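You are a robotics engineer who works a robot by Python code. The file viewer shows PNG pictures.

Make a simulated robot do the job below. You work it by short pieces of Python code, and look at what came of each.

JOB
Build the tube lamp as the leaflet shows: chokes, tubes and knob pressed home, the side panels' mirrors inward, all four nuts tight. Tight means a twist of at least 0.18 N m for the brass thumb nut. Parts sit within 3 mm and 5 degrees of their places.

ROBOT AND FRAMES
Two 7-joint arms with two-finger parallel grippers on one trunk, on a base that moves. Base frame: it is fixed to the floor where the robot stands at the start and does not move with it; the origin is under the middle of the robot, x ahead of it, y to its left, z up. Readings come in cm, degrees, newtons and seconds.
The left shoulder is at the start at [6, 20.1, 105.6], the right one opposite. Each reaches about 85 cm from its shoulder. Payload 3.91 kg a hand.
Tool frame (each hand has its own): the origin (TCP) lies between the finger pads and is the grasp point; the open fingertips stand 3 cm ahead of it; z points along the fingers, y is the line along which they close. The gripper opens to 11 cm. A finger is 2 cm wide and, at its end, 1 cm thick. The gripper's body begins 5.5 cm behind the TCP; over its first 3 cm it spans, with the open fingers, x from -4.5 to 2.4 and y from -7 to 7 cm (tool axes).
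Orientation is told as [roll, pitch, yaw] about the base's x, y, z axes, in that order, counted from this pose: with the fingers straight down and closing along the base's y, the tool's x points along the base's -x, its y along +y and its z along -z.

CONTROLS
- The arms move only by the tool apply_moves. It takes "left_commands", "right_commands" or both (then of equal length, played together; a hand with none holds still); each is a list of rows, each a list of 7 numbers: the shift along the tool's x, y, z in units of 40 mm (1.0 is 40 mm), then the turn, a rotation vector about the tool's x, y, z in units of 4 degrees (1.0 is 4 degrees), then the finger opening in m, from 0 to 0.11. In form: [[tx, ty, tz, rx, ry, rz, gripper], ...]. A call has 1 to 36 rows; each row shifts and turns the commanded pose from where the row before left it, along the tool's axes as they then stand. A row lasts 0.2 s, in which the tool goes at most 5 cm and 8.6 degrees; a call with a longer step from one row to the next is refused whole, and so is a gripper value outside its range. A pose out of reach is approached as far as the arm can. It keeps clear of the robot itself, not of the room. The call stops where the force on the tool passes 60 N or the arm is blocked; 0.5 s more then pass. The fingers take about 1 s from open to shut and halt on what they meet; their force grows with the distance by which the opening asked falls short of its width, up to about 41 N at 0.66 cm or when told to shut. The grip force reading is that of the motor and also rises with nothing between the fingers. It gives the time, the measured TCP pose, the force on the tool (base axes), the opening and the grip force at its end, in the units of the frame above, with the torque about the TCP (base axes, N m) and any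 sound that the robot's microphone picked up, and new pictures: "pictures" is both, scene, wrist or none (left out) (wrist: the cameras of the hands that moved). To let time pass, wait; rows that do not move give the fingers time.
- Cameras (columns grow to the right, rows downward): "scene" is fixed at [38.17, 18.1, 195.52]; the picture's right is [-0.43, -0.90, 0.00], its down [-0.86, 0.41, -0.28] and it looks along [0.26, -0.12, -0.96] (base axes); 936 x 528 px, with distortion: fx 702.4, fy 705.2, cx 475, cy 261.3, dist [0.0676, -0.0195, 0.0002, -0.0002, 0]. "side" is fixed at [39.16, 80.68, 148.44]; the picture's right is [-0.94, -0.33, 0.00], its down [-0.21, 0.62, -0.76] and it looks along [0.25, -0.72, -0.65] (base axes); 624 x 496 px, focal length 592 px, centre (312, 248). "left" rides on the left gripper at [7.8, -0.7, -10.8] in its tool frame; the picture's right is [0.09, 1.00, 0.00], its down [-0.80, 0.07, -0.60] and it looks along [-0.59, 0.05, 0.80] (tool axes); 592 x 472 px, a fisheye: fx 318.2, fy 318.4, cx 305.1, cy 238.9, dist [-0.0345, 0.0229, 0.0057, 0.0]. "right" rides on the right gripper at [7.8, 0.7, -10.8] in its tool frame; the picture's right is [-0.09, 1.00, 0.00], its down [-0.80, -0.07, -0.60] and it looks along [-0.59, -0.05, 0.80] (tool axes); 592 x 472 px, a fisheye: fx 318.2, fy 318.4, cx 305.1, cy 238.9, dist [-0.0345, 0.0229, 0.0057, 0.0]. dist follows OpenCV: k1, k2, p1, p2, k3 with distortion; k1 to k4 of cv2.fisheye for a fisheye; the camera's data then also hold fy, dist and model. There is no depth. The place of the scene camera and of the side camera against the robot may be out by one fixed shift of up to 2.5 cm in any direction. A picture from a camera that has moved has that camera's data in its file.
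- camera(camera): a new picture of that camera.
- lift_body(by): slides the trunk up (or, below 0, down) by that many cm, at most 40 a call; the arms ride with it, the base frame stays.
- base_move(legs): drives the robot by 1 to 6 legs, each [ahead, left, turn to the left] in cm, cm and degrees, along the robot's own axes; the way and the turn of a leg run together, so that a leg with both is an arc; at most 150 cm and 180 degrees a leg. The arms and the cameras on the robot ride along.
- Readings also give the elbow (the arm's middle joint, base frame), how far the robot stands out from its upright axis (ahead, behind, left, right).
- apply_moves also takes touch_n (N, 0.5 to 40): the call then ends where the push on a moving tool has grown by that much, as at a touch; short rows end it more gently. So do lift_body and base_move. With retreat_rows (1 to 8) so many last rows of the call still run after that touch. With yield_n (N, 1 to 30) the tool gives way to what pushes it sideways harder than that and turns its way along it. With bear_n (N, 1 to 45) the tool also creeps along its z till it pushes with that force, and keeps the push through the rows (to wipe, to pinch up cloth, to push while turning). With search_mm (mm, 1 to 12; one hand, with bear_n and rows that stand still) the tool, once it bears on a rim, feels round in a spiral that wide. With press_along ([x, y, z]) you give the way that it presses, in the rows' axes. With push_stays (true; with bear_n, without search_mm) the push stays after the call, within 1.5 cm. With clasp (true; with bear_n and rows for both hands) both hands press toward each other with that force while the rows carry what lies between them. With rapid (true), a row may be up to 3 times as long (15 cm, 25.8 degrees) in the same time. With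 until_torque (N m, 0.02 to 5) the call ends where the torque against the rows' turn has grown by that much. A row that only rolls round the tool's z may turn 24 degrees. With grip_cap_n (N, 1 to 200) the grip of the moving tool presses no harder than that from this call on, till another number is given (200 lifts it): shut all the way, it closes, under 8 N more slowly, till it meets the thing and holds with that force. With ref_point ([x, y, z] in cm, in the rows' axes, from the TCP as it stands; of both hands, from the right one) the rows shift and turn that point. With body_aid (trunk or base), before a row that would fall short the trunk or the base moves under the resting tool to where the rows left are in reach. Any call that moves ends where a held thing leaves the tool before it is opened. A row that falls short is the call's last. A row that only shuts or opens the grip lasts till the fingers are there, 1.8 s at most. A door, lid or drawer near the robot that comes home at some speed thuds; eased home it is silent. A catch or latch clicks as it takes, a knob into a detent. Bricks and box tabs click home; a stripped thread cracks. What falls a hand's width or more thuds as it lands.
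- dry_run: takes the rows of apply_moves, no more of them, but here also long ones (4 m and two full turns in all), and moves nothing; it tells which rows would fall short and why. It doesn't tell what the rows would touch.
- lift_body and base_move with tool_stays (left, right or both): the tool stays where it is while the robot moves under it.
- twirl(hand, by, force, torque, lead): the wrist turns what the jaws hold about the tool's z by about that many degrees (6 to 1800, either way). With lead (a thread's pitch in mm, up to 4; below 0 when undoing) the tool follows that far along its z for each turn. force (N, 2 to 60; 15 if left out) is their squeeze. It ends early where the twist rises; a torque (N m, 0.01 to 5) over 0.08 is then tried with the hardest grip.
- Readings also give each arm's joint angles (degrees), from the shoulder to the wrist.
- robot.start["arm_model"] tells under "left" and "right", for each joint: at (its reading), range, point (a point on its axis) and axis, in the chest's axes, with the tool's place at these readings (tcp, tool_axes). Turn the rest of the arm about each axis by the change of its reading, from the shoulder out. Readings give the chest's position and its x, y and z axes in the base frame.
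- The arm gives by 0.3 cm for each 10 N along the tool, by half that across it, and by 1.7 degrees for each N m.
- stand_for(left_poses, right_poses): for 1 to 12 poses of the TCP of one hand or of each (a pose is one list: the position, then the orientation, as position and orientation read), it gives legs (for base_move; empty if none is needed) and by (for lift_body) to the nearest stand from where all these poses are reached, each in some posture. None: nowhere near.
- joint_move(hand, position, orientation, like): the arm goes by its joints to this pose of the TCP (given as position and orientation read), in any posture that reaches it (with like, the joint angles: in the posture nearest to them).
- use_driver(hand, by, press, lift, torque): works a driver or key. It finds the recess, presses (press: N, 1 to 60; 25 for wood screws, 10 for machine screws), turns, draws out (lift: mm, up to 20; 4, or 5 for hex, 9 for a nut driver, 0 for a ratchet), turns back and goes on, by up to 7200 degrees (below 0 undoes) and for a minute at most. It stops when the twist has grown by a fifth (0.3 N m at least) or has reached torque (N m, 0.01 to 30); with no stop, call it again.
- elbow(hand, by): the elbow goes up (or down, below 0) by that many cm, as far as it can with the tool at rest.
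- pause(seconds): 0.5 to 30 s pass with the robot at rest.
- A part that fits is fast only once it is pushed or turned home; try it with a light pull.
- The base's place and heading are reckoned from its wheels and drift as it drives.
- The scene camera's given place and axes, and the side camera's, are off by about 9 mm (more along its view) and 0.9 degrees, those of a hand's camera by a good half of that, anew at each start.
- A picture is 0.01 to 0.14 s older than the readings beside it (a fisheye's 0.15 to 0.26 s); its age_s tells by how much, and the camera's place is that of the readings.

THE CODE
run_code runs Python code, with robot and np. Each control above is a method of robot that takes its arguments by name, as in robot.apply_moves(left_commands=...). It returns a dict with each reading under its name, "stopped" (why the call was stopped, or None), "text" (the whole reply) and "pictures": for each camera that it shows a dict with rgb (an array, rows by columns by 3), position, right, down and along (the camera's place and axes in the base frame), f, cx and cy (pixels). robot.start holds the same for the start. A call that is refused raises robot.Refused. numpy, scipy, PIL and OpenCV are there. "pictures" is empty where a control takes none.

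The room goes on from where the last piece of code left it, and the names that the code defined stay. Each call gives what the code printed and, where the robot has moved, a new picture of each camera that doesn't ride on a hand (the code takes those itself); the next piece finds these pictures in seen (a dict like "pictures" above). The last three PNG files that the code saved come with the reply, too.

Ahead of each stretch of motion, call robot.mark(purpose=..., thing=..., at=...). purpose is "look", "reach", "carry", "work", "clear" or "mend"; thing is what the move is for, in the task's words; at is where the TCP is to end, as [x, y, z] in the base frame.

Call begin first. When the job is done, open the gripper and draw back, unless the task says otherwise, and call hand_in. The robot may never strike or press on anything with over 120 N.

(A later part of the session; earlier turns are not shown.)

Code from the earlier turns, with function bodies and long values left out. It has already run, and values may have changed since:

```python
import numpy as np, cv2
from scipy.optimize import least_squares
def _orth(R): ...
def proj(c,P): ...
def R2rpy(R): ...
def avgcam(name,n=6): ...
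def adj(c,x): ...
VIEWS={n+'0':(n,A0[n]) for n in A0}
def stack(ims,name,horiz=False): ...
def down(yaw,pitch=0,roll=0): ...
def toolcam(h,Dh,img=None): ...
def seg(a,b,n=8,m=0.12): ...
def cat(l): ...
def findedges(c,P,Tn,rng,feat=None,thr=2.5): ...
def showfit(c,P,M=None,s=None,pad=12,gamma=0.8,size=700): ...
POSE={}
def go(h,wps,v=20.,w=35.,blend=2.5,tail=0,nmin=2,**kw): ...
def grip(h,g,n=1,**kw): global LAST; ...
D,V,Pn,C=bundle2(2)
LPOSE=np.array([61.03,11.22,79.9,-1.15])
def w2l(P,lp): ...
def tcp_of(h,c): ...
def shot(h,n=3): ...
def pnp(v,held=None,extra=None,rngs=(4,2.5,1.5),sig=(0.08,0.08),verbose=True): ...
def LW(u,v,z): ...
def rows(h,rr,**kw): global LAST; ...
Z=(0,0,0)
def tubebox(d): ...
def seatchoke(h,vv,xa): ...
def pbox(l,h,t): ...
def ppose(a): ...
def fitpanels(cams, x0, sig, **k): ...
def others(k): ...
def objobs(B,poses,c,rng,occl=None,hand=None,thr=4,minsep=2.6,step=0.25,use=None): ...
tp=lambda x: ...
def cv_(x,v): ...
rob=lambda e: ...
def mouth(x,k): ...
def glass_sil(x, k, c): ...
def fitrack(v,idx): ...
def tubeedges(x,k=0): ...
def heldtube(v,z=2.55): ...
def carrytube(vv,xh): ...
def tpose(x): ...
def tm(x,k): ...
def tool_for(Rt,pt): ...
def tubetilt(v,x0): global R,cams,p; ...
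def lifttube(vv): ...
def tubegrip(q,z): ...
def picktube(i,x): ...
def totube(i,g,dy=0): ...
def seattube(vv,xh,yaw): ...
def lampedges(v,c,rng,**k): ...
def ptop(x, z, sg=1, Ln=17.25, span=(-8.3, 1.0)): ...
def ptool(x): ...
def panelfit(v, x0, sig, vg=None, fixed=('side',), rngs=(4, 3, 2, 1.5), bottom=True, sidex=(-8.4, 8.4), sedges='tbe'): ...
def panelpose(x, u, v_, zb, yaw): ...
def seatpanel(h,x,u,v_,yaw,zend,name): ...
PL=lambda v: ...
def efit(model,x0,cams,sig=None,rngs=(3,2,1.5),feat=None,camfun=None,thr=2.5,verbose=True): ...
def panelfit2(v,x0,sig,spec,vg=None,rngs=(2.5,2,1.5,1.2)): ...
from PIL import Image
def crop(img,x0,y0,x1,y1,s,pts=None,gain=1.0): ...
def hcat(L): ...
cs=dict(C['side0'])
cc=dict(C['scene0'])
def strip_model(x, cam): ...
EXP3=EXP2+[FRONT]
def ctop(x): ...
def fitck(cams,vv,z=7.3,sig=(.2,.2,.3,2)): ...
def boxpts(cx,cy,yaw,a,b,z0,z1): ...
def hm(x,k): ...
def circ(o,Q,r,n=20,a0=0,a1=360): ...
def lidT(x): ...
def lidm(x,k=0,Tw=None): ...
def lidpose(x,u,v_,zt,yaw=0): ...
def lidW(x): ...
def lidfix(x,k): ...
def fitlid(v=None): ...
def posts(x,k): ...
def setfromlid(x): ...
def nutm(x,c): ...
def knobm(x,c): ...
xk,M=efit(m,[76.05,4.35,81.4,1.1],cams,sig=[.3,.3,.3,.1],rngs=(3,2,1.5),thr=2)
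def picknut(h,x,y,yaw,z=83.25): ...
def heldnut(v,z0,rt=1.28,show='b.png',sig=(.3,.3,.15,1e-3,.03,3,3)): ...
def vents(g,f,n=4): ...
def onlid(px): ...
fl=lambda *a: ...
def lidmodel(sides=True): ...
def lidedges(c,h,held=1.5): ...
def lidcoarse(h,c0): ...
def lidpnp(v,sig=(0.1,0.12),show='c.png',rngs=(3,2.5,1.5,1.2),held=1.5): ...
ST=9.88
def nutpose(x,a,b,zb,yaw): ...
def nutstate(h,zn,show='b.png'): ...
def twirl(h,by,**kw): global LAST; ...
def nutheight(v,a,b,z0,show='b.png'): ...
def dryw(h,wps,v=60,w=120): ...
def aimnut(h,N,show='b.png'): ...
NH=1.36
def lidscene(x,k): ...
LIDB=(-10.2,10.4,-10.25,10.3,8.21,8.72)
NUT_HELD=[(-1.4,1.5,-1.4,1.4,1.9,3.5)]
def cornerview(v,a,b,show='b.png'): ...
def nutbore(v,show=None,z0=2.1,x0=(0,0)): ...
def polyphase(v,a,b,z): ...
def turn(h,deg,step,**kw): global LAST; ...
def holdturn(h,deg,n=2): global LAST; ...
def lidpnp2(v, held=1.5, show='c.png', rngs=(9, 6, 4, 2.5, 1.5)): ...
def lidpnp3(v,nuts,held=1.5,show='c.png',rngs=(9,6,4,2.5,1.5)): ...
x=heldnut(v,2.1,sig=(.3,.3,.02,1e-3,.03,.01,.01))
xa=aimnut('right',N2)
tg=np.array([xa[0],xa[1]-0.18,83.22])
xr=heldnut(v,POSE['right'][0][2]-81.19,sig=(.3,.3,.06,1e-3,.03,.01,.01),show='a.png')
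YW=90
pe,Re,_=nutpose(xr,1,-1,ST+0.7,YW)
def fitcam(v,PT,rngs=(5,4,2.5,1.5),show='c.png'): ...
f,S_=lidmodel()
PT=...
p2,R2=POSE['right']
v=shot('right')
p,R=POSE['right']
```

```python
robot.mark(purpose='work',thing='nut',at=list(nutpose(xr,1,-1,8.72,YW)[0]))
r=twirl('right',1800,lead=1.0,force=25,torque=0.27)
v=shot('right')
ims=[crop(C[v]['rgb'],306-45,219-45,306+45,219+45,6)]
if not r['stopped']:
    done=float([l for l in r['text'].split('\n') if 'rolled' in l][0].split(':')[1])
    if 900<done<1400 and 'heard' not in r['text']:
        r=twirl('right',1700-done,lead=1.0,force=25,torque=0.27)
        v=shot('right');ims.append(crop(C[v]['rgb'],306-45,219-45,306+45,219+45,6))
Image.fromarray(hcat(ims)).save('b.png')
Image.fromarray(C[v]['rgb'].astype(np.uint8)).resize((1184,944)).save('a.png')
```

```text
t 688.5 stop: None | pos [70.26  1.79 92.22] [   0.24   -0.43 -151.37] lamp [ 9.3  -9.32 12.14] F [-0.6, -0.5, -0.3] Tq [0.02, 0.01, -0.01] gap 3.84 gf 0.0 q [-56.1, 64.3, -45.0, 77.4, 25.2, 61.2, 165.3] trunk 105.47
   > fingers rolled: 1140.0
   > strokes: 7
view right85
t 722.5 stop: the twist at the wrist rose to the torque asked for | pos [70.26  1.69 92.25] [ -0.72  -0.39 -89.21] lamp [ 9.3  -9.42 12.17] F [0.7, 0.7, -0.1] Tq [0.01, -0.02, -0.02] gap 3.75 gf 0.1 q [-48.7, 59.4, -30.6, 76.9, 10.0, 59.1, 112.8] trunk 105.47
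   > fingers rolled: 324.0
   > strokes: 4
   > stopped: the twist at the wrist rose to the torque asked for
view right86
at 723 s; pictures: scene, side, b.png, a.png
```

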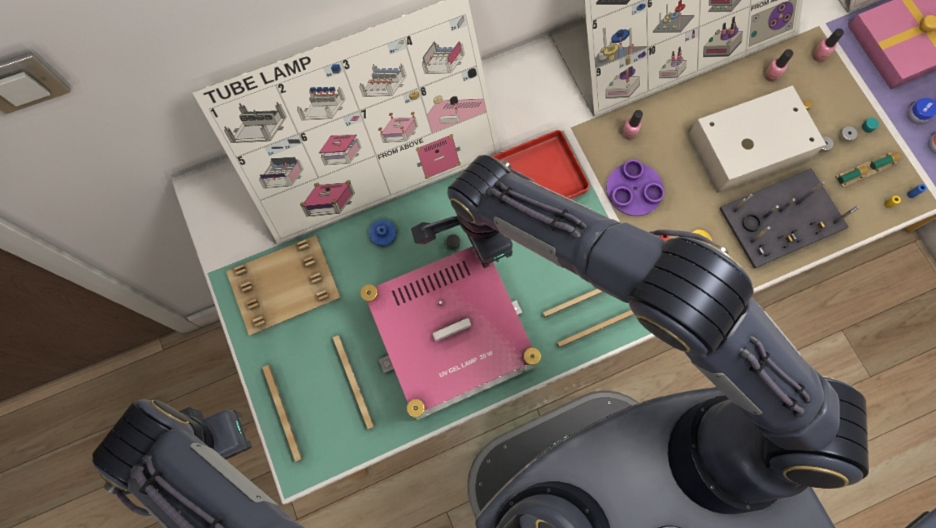

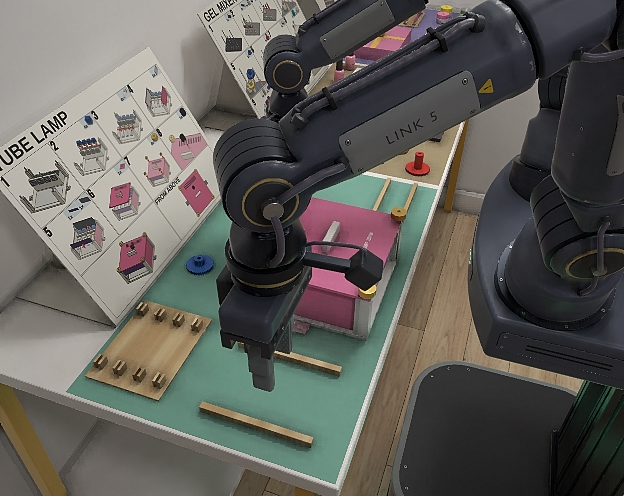

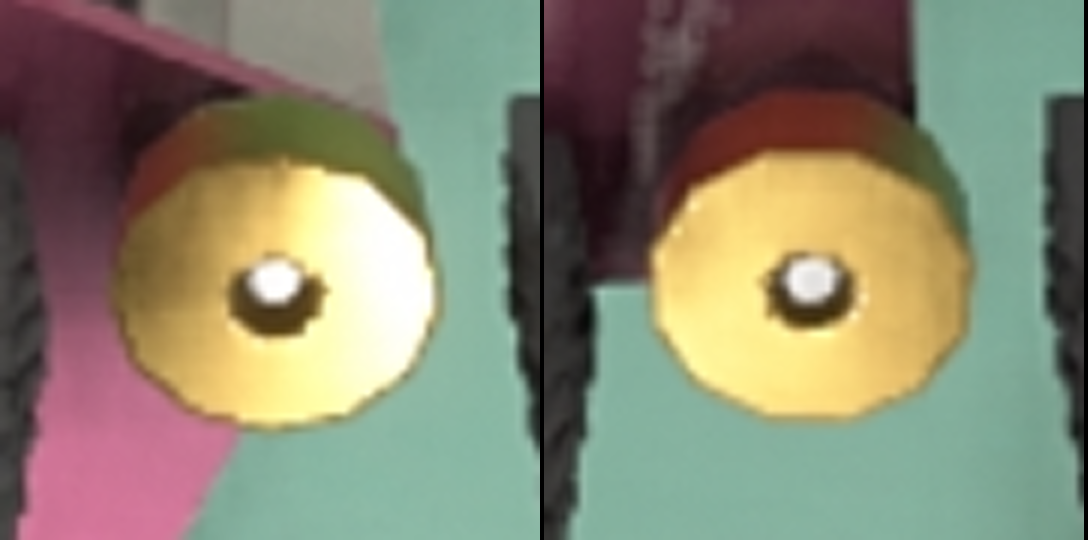

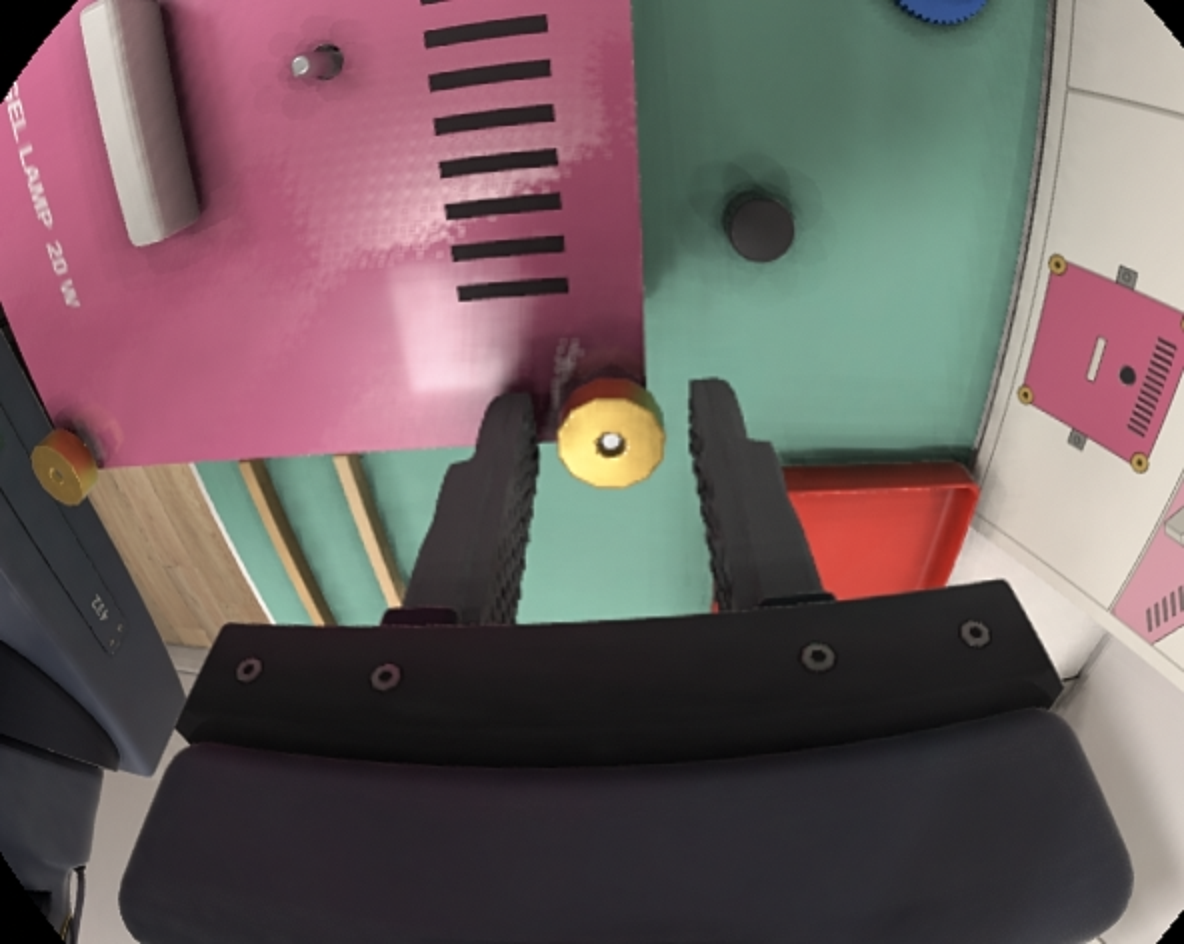

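```python
NUTON=[(1,1),(-1,-1),(-1,1),(1,-1)]
lidpnp(v,held=2.5,show=None);nutheight(v,1,-1,10.1,None)
cams={k:C[k] for k in('left64','left65','left67',v)}
pm=lambda x,k:circ(LW(*x[:3]),np.eye(3),x[3],12)
xpin,M=efit(pm,[3.7,0,9.8,0.19],cams,sig=[.2,.2,.2,.05],rngs=(2.5,2,1.5),thr=2)
stack([showfit(cams[k],pm(xpin,k)[0],M[k],size=330,pad=14) for k in cams],'c.png',True)
p,R=POSE['right'];KN=np.array([75.72,4.36])
robot.mark(purpose='reach',thing='knob',at=[KN[0],KN[1],83.3])
t=np.array([KN[0],KN[1],86.0])
wps=[(p+[0,0,2.8],R,3.8),(np.array([74.5,3.7,95.6]),-35,3.6),(t+[0,0,7],0,3.6),(t,0,3.6)]
r=go('right',wps,v=14,w=45,blend=1.3,tail=2)
v=shot('right')
x,M=efit(lambda x,k:cat([circ(np.array([x[0],x[1],x[2]]),np.eye(3),x[3],16,-100,100),circ(np.array([x[0],x[1],79.85]),np.eye(3),x[3],12,110,250)]),[*KN,81.35,1.168],{v:C[v]},sig=[.3,.3,.05,.03],rngs=(6,4,3,2,1.5),thr=2);xa=x
Image.fromarray(C[v]['rgb'].astype(np.uint8)).resize((1184,944)).save('a.png')
Image.fromarray(crop(C[v]['rgb'],265,150,350,235,7,proj(C[v],np.vstack([circ(np.array([x[0],x[1],z]),np.eye(3),x[3],24)[0] for z in(x[2],79.85)])),gain=1.6)).save('b.png')
print(POSE['right'][0])
```

```text
x [0.268, -0.182, 0.007, -0.227, 0.015, -0.141] sd [0.011, 0.021, 0.012, 0.086, 0.042, 0.039] n 129 med 0.16
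tcp in lamp [ 9.58 -9.33 12.08] [ -0.82  -0.61 -89.09]
x [0.006, -0.2, 9.751] sd [0.006, 0.025, 0.038] n 38 med 0.43
x [3.67, -0.013, 9.75, 0.181] sd [0.004, 0.006, 0.009, 0.003] n 48 med 0.11
Traceback (most recent call last):
  File "code153", line 11, in <module>
    r=go('right',wps,v=14,w=45,blend=1.3,tail=2)
  File "code17", line 49, in go
    return run(h,path(p,R,GRIP[h],wps,v,w,blend,nmin),tail,**kw)
  File "code17", line 43, in run
    r=robot.apply_moves(**{h+'_commands':rows[i:i+36]},**kw)
Refused: row 3 steps farther than a row can; nothing moved
at 723 s; pictures: scene, side, c.png
```

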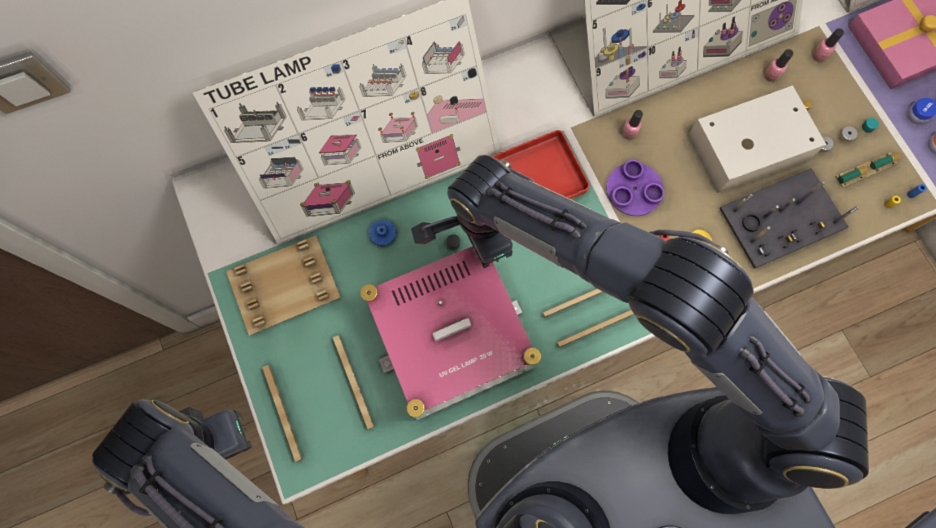

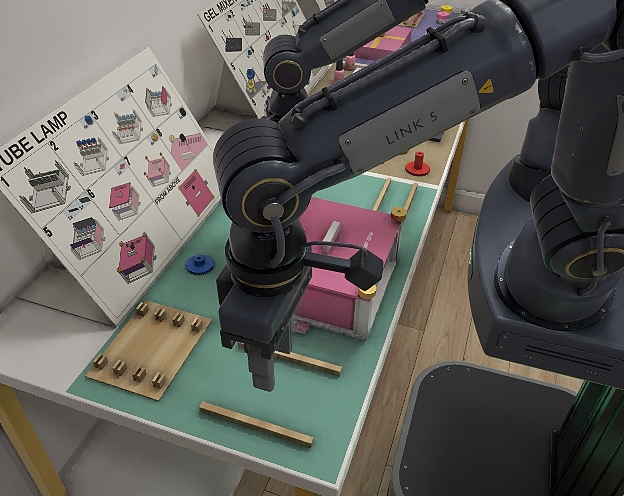

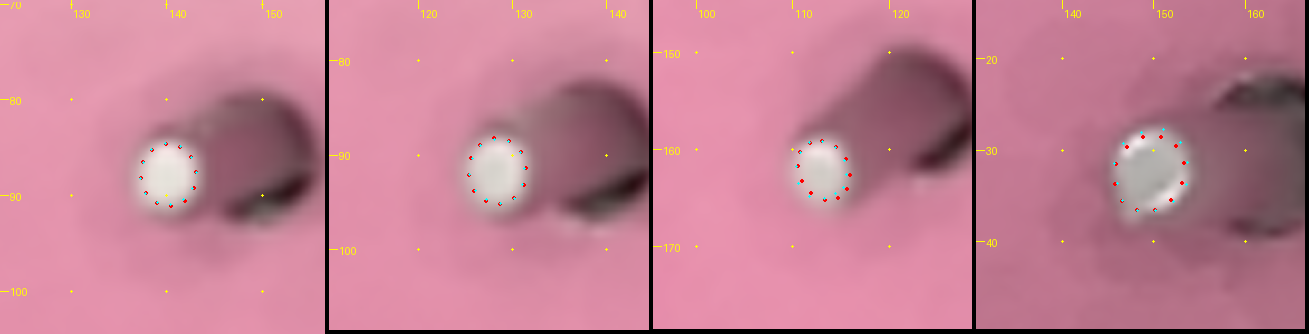

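```python
r=go('right',wps,v=14,w=39,blend=1.3,tail=2)
v=shot('right')
x,M=efit(lambda x,k:cat([circ(np.array([x[0],x[1],x[2]]),np.eye(3),x[3],16,-100,100),circ(np.array([x[0],x[1],79.85]),np.eye(3),x[3],12,110,250)]),[*KN,81.35,1.168],{v:C[v]},sig=[.3,.3,.05,.03],rngs=(6,4,3,2,1.5),thr=2);xa=x
Image.fromarray(C[v]['rgb'].astype(np.uint8)).resize((1184,944)).save('a.png')
Image.fromarray(crop(C[v]['rgb'],265,150,350,235,7,proj(C[v],np.vstack([circ(np.array([x[0],x[1],z]),np.eye(3),x[3],24)[0] for z in(x[2],79.85)])),gain=1.6)).save('b.png')
print(POSE['right'][0])
```

```text
t 726.4 stop: None | pos [75.54  4.2  85.96] [ 0.53 -0.15 -0.08] lamp [14.53 -6.81  5.88] F [-0.7, -0.5, -0.8] Tq [0.0, -0.02, -0.03] gap 3.63 gf 0.0 q [-33.5, 69.4, -10.4, 62.0, -8.6, 58.7, 34.3] trunk 105.47
view right87
x [75.602, 4.289, 81.347, 1.164] sd [0.03, 0.008, 0.049, 0.01] n 16 med 0.24
[75.54299984  4.20324037 85.96360046]
at 726 s; pictures: scene, side, a.png, b.png
```

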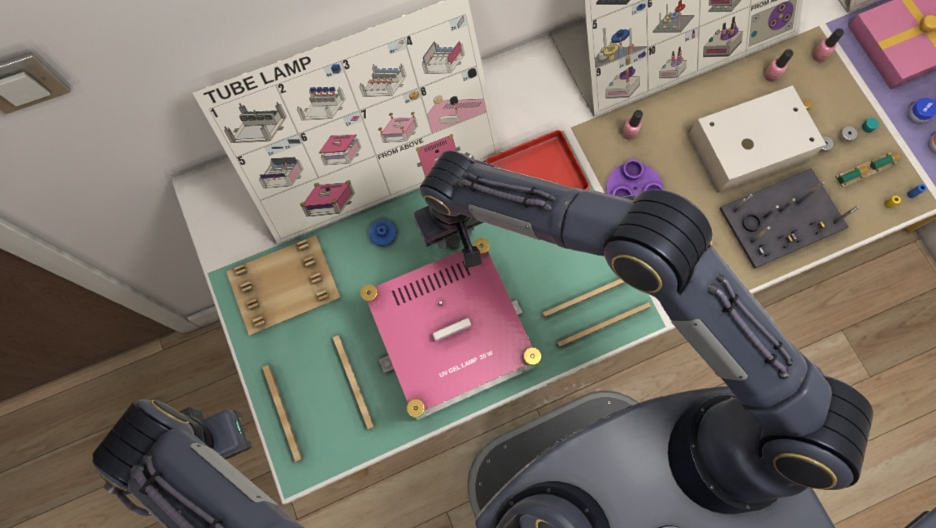

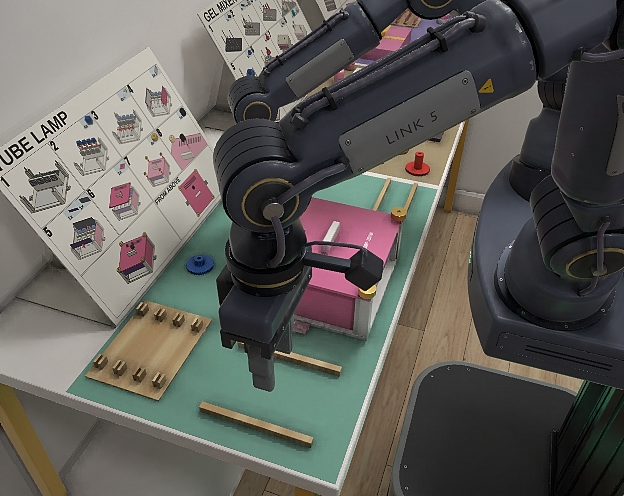

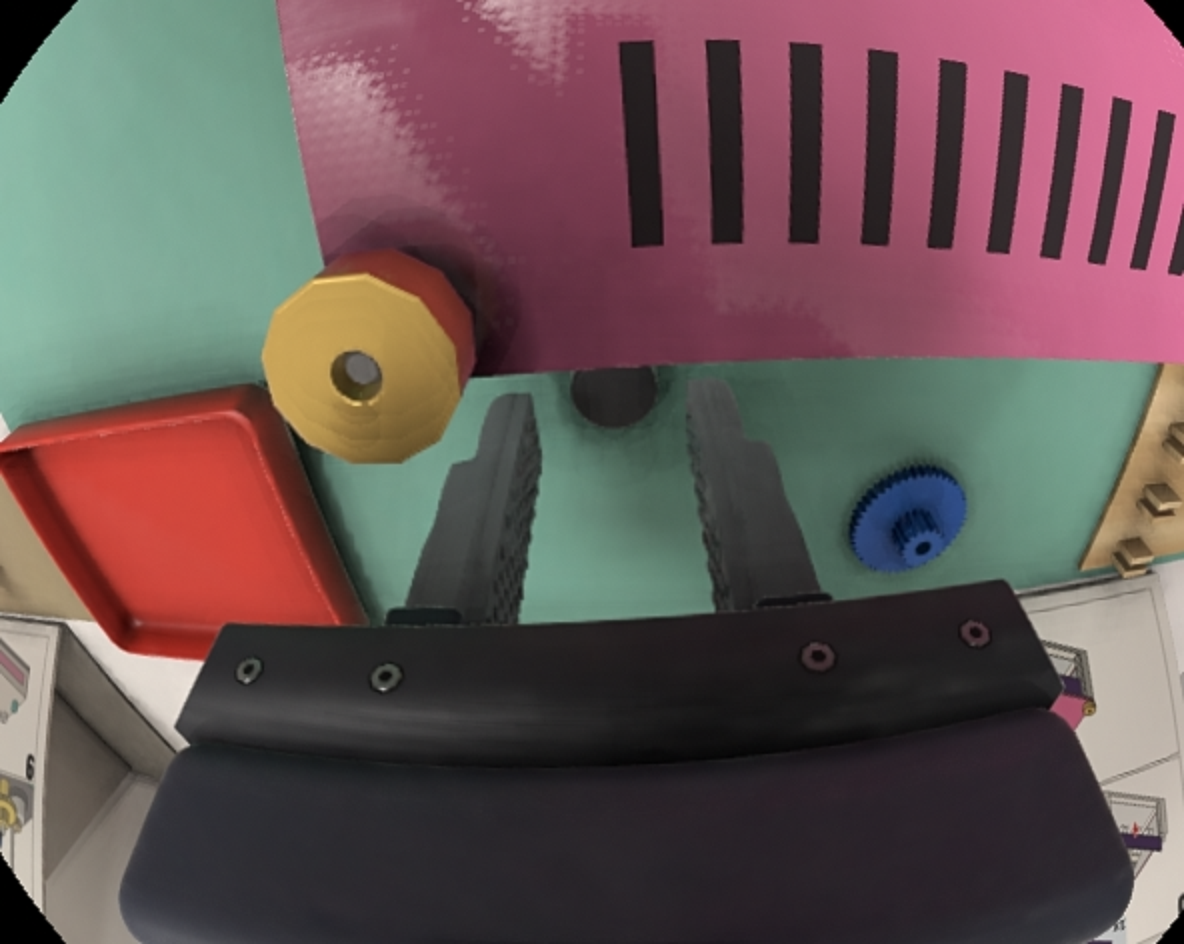

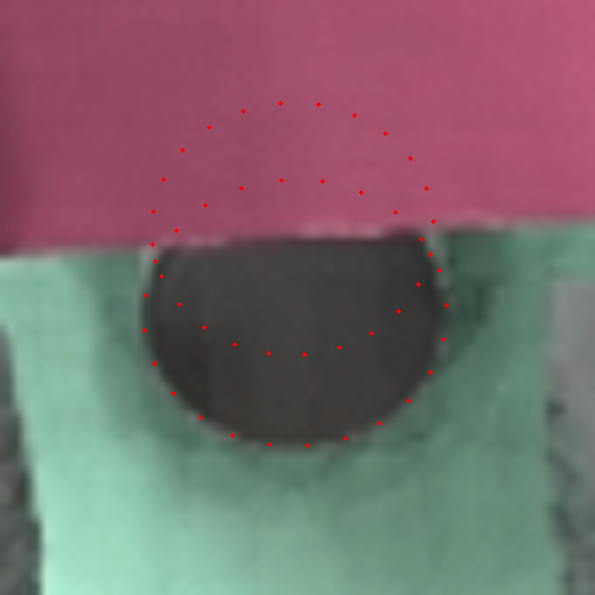

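```python
tg=np.array([xa[0]-0.12,xa[1],83.35])
robot.mark(purpose='reach',thing='knob',at=list(tg))
r=go('right',[(tg+[0,0,1.3],0,3.3),(tg,0,3.0)],v=2.5,blend=0.3,tail=1,touch_n=5)
assert not r['stopped']
r=grip('right',0)
p,R=POSE['right'];KZ=p[2]-79.85;print('knob bottom in tool',KZ)
def knobpose(x,zb,yaw=0):
    R=down(yaw);return LW(3.68,-0.005,zb)-R@np.array([x[0],x[1],KZ]),R,0
xkn=np.array([-0.12,0.0])
pe,Re,_=knobpose(xkn,10.5)
robot.mark(purpose='carry',thing='knob',at=list(pe))
r=go('right',[(p+[0.1,0,5],R,0),(np.array([p[0],p[1]+0.5,95.3]),Re,0),(pe+[0.8,-0.5,1.3],Re,0),(pe,Re,0)],v=14,blend=1.6,tail=2)
v=shot('right')
Image.fromarray(C[v]['rgb'].astype(np.uint8)).resize((1184,944)).save('a.png')
ct=toolcam('right',D['right'],C[v]['rgb'])
km=lambda x,k=0:cat([circ(np.array([x[0],x[1],KZ-x[3]]),np.eye(3),x[2],16,110,250),circ(np.array([x[0],x[1],KZ]),np.eye(3),x[2],14,-55,55)])
xkn,M=efit(km,[-0.12,0,1.168,1.5],{0:ct},sig=[.3,.3,.01,.05],rngs=(6,4,3,2,1.5),thr=2)
showfit(ct,km(xkn)[0],M[0],size=700,pad=30).save('b.png')
```

```text
t 728.9 stop: None | pos [75.57  4.41 83.47] [-0.36 -0.12  0.03] lamp [14.55 -6.6   3.38] F [0.2, -0.5, 0.2] Tq [0.01, -0.02, 0.03] gap 3.03 gf 0.0 q [-33.3, 72.5, -10.8, 61.2, -9.0, 56.9, 34.8] trunk 105.47
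t 729.5 stop: None | pos [75.61  4.39 83.44] [-0.45 -0.06  0.11] lamp [14.59 -6.62  3.35] F [-0.2, 0.0, -0.5] Tq [0.0, -0.02, 0.0] gap 2.25 gf 40.9 q [-33.2, 72.6, -10.8, 60.9, -9.0, 57.1, 34.7] trunk 105.47
knob bottom in tool 3.589300674554906
t 732.2 stop: None | pos [64.58 11.21 94.16] [0.28 0.08 0.02] lamp [ 3.43 -0.02 14.07] F [0.3, 0.2, 0.0] Tq [-0.02, -0.01, 0.02] gap 2.25 gf 40.6 q [-48.7, 58.5, -9.3, 74.1, -7.2, 61.5, 47.2] trunk 105.47
view right88
x [-0.217, -0.038, 1.165, 1.523] sd [0.011, 0.006, 0.008, 0.027] n 30 med 0.26
at 732 s; pictures: scene, side, a.png, b.png
```

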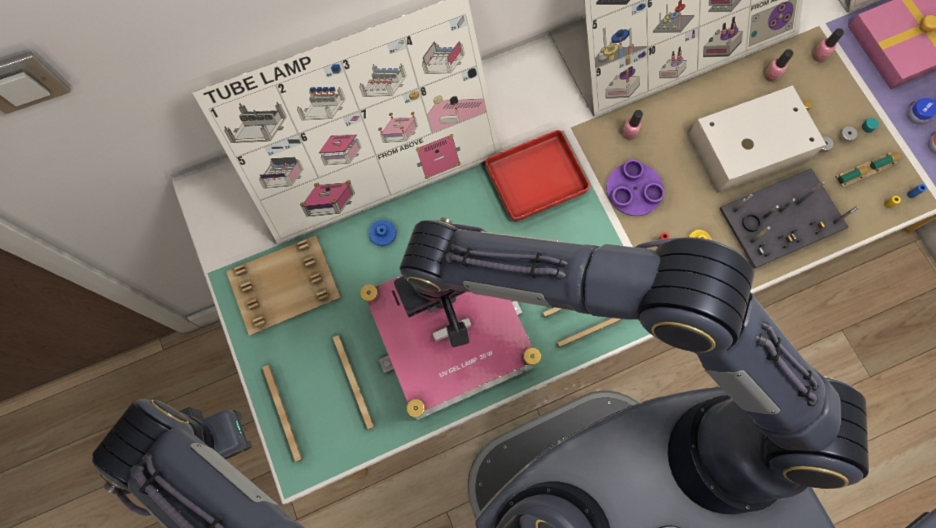

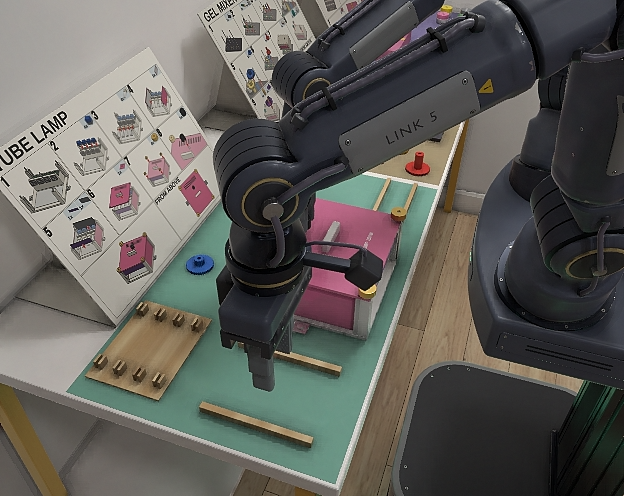

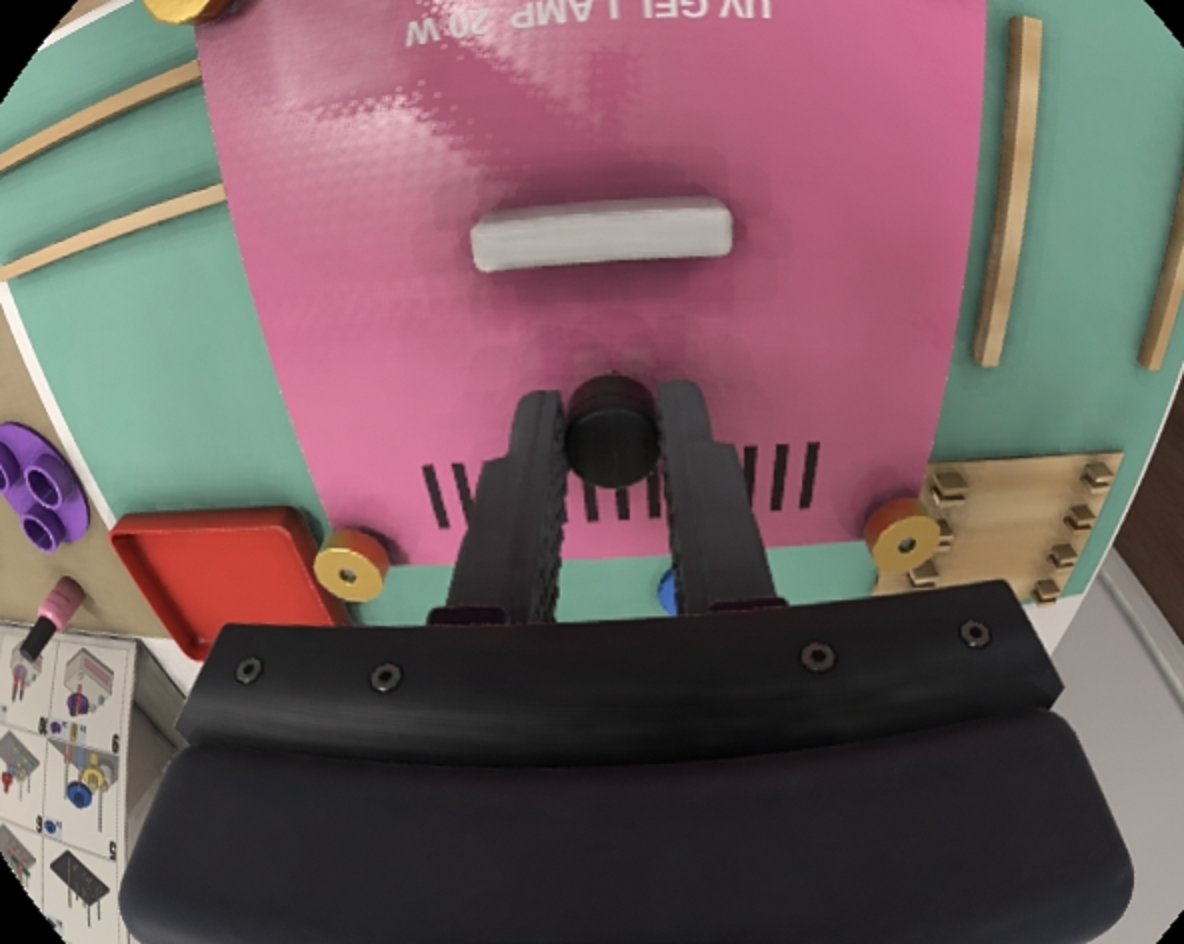

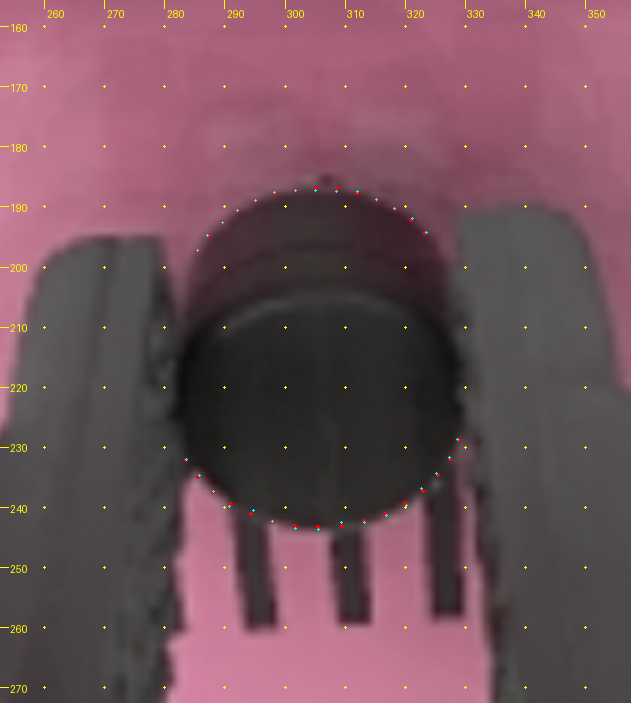

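```python
f,S_=lidmodel();cb=C[v]
e=[lidedges(cb,'right',held=0.5),seg(f(S_,-7.5,0),f(S_,-6.3,0),4,0),seg(f(S_,-1.2,0),f(S_,1.0,0),6,0),seg(f(S_,5,0),f(S_,7.5,0),6,0)]
for a,b in[(1,1),(1,-1)]:
    o=LW(a*9.47,b*9.47,10.11);d=cb['position']-o;az=np.degrees(np.arctan2(d[1],d[0]))
    e+=[circ(o,np.eye(3),1.277,10,az-70,az+70),circ(o,np.eye(3),1.277,8,az+110,az+250),circ(o,np.eye(3),.31,10)]
fitcam(v,cat(e),rngs=(4,3,2,1.5))
p,R=POSE['right'];print('knob bottom',w2l(p+R@np.array([xkn[0],xkn[1],KZ]),LPOSE).round(2))
```

```text
[-0.01  0.13  0.07  0.04  0.01 -0.  ] n 149 tcp in lamp [ 3.57 -0.04 14.08] [0.29 0.13 0.03]
knob bottom [ 3.78 -0.05 10.49]
at 732 s; pictures: c.png
```

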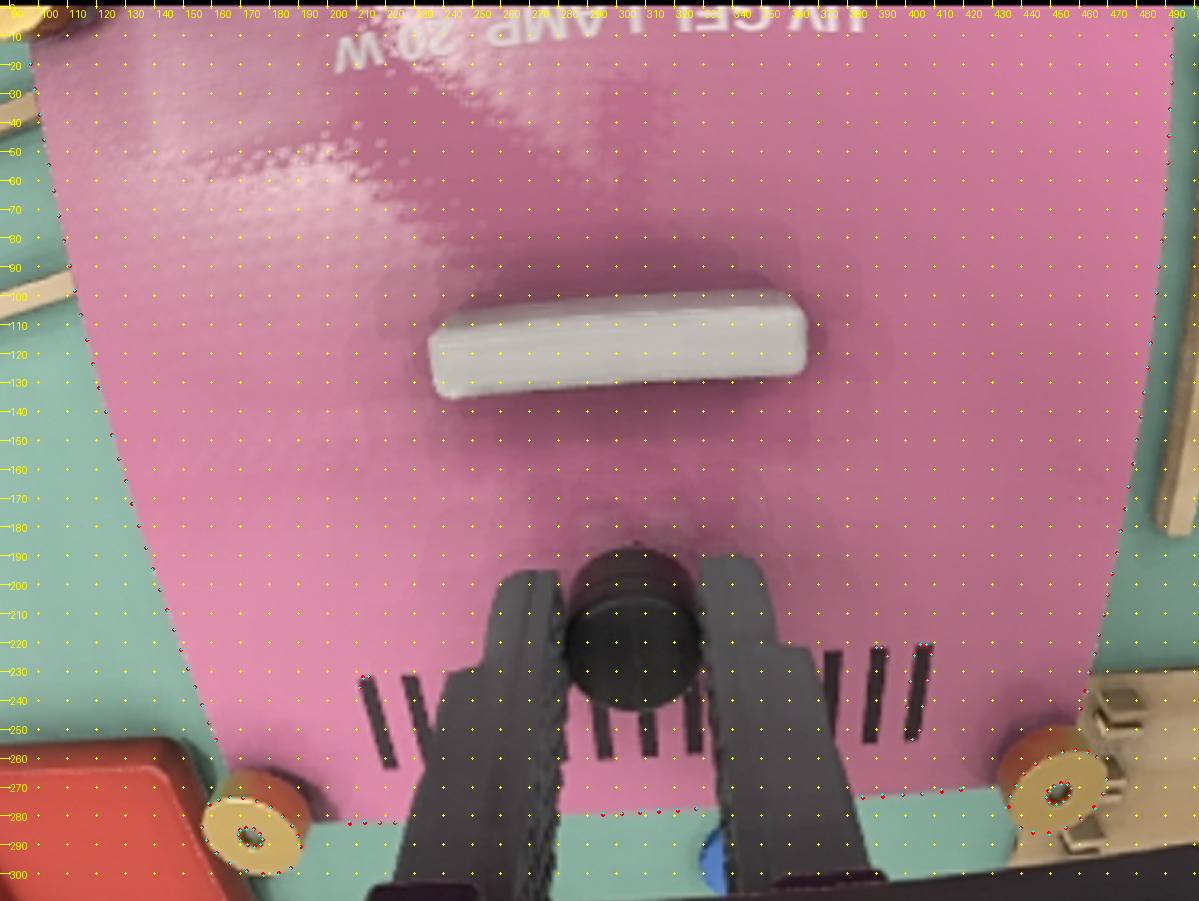

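```python
robot.mark(purpose='work',thing='knob',at=list(knobpose(xkn,8.8)[0]))
r=go('right',[knobpose(xkn,10.1),knobpose(xkn,8.6)],v=1.2,blend=0.1,touch_n=4,tail=1)
print('knob bottom by arm',w2l(POSE['right'][0],LPOSE)[2]-KZ)
if r['stopped'] and w2l(POSE['right'][0],LPOSE)[2]-KZ<9.5 and 'snap' not in r['text']:
    r=rows('right',[(0,0,0.22)]*5+[Z,Z],touch_n=16)
    print('knob bottom by arm',w2l(POSE['right'][0],LPOSE)[2]-KZ)
v=shot('right')
Image.fromarray(crop(C[v]['rgb'],250,150,360,270,7,gain=1.6)).save('b.png')
```

```text
t 734.8 stop: stopped in row 10 (right hand): the force on the tool changed by as much as was asked; the commanded pose now lies on the row's line, as far along as the tool got | pos [64.53 11.28 92.47] [-0.3  -0.36 -0.01] lamp [ 3.38  0.05 12.38] F [2.7, -0.9, -0.6] Tq [-0.17, -0.02, -0.01] gap 2.25 gf 40.9 q [-48.9, 60.0, -9.7, 74.8, -7.6, 59.5, 47.8] trunk 105.44
   > heard: snap
   > stopped in row 10 (right hand): the force on the tool changed by as much as was asked; the commanded pose now lies on the row's line, as far along as the tool got
knob bottom by arm 8.79521636136441
view right89
at 735 s; pictures: scene, side, b.png
```

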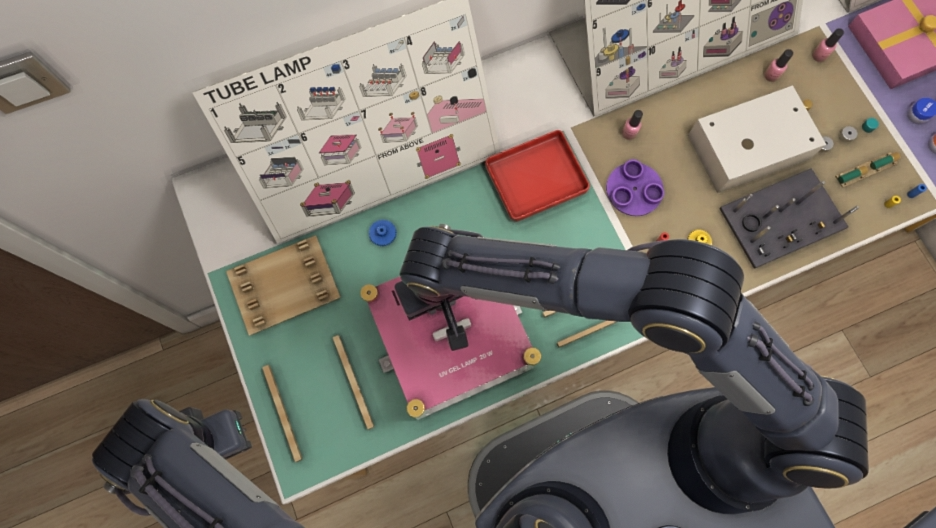

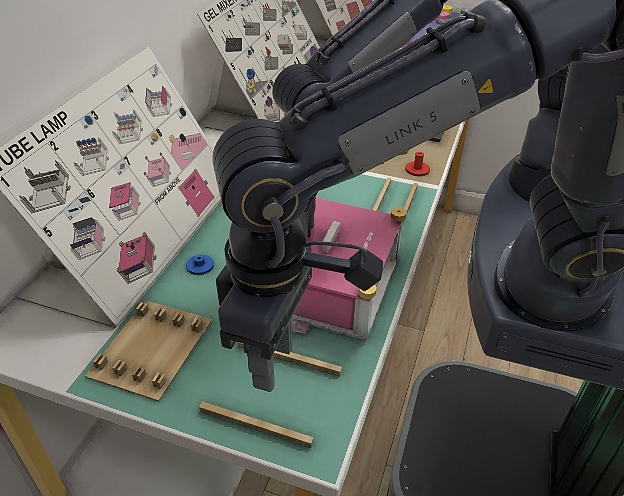

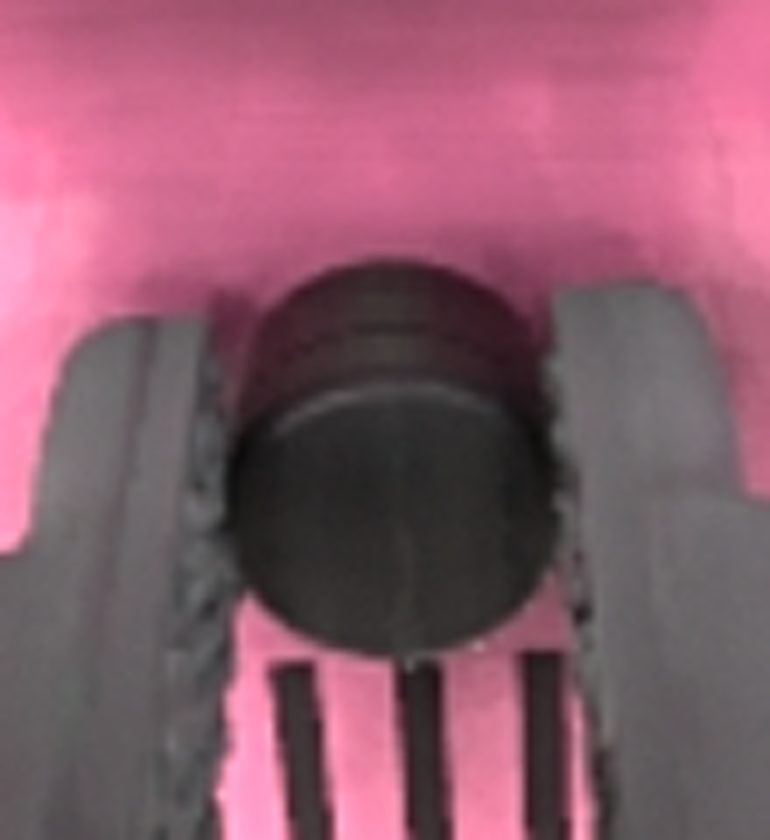

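```python
robot.mark(purpose='work',thing='knob',at=list(POSE['right'][0]+[0,0,0.1]))
r=rows('right',[(-0.03,-0.01,-0.05),(-0.01,0,-0.05),Z,Z]);print(r.get('right_mean force'))
```

```text
t 735.6 stop: None | pos [64.53 11.29 92.47] [-0.31 -0.36  0.05] lamp [ 3.38  0.06 12.38] F [2.2, -1.2, -2.5] Tq [-0.16, -0.03, -0.01] gap 2.25 gf 41.4 q [-48.9, 60.0, -9.7, 74.7, -7.6, 59.5, 47.8] trunk 105.44
[2.27, -0.3, -3.38]
at 736 s; pictures: scene, side
```

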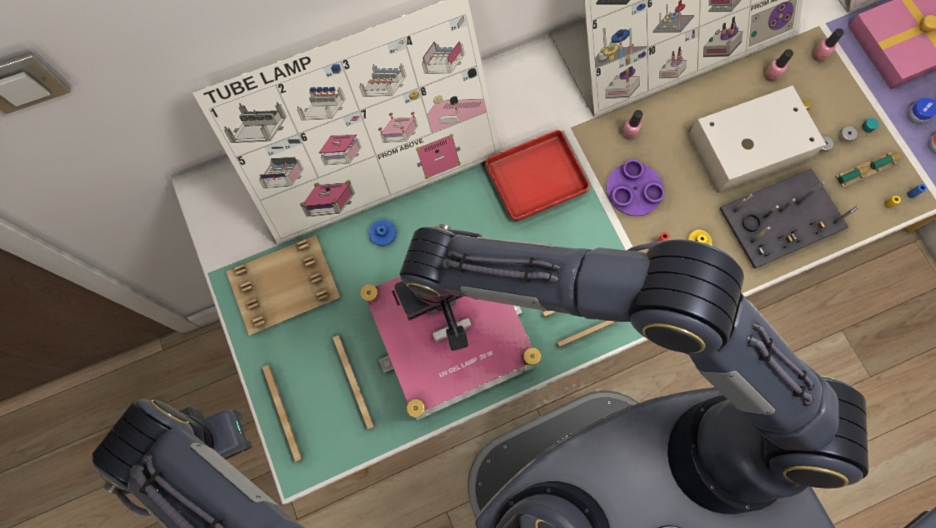

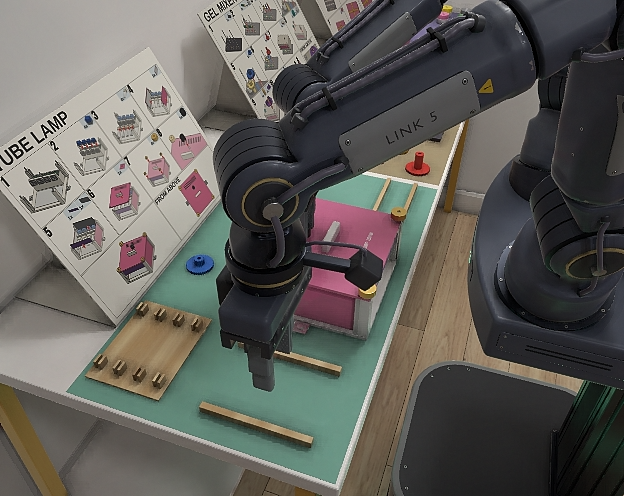

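```python
robot.mark(purpose='clear',thing='knob',at=[58,-28,103])
r=rows('right',[(0,0,0.1),(0,0,0.1)])
r=grip('right',3.6)
p,R=POSE['right']
r=go('right',[(p+[0,0,4.5],R,3.8)],v=10,tail=1)
v=shot('right');VF=v
p,R=POSE['right']
r=go('right',[(p+[-0.5,-4,3.5],0,4.0),(np.array([58,-28,103]),0,4.0)],v=22,blend=2.0,tail=1)
Image.fromarray(C[VF]['rgb'].astype(np.uint8)).resize((1184,944)).save('a.png')
cs['rgb']=avgcam('side',6)[0]['rgb'];cc['rgb']=avgcam('scene',6)[0]['rgb']
Image.fromarray(crop(cc['rgb'],345,220,560,430,5,gain=1.15)).save('b.png')
Image.fromarray(crop(cs['rgb'],280,185,420,345,6,gain=1.3)).save('c.png')
```

```text
t 736.1 stop: None | pos [64.53 11.29 92.47] [-0.31 -0.37  0.05] lamp [ 3.38  0.06 12.39] F [2.7, 0.0, -1.7] Tq [-0.2, -0.02, -0.02] gap 2.25 gf 41.0 q [-48.9, 60.1, -9.7, 74.7, -7.7, 59.5, 47.8] trunk 105.44
t 736.9 stop: None | pos [64.55 11.33 92.39] [ 0.01 -0.54  0.05] lamp [ 3.4  0.1 12.3] F [0.2, 0.8, 0.3] Tq [0.03, 0.0, -0.01] gap 3.63 gf 0.1 q [-48.9, 60.0, -9.6, 75.1, -7.6, 58.8, 47.8] trunk 105.44
t 738.1 stop: None | pos [64.63 11.27 96.91] [ 0.08 -0.44  0.03] lamp [ 3.48  0.04 16.82] F [0.0, -0.4, 0.1] Tq [-0.02, 0.02, -0.01] gap 4.04 gf 0.1 q [-49.8, 56.4, -9.5, 72.5, -7.4, 65.2, 47.5] trunk 105.44
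view right90
t 741.0 stop: None | pos [ 57.83 -28.07 103.04] [ 0.02 -0.38 -0.03] lamp [ -2.55 -39.43  22.95] F [0.1, -0.4, 0.0] Tq [0.0, 0.0, -0.01] gap 4.04 gf 0.1 q [-25.0, 6.4, -23.2, 113.0, -19.7, 62.8, 11.4] trunk 105.49
at 741 s; pictures: scene, side, a.png, b.png, c.png
```

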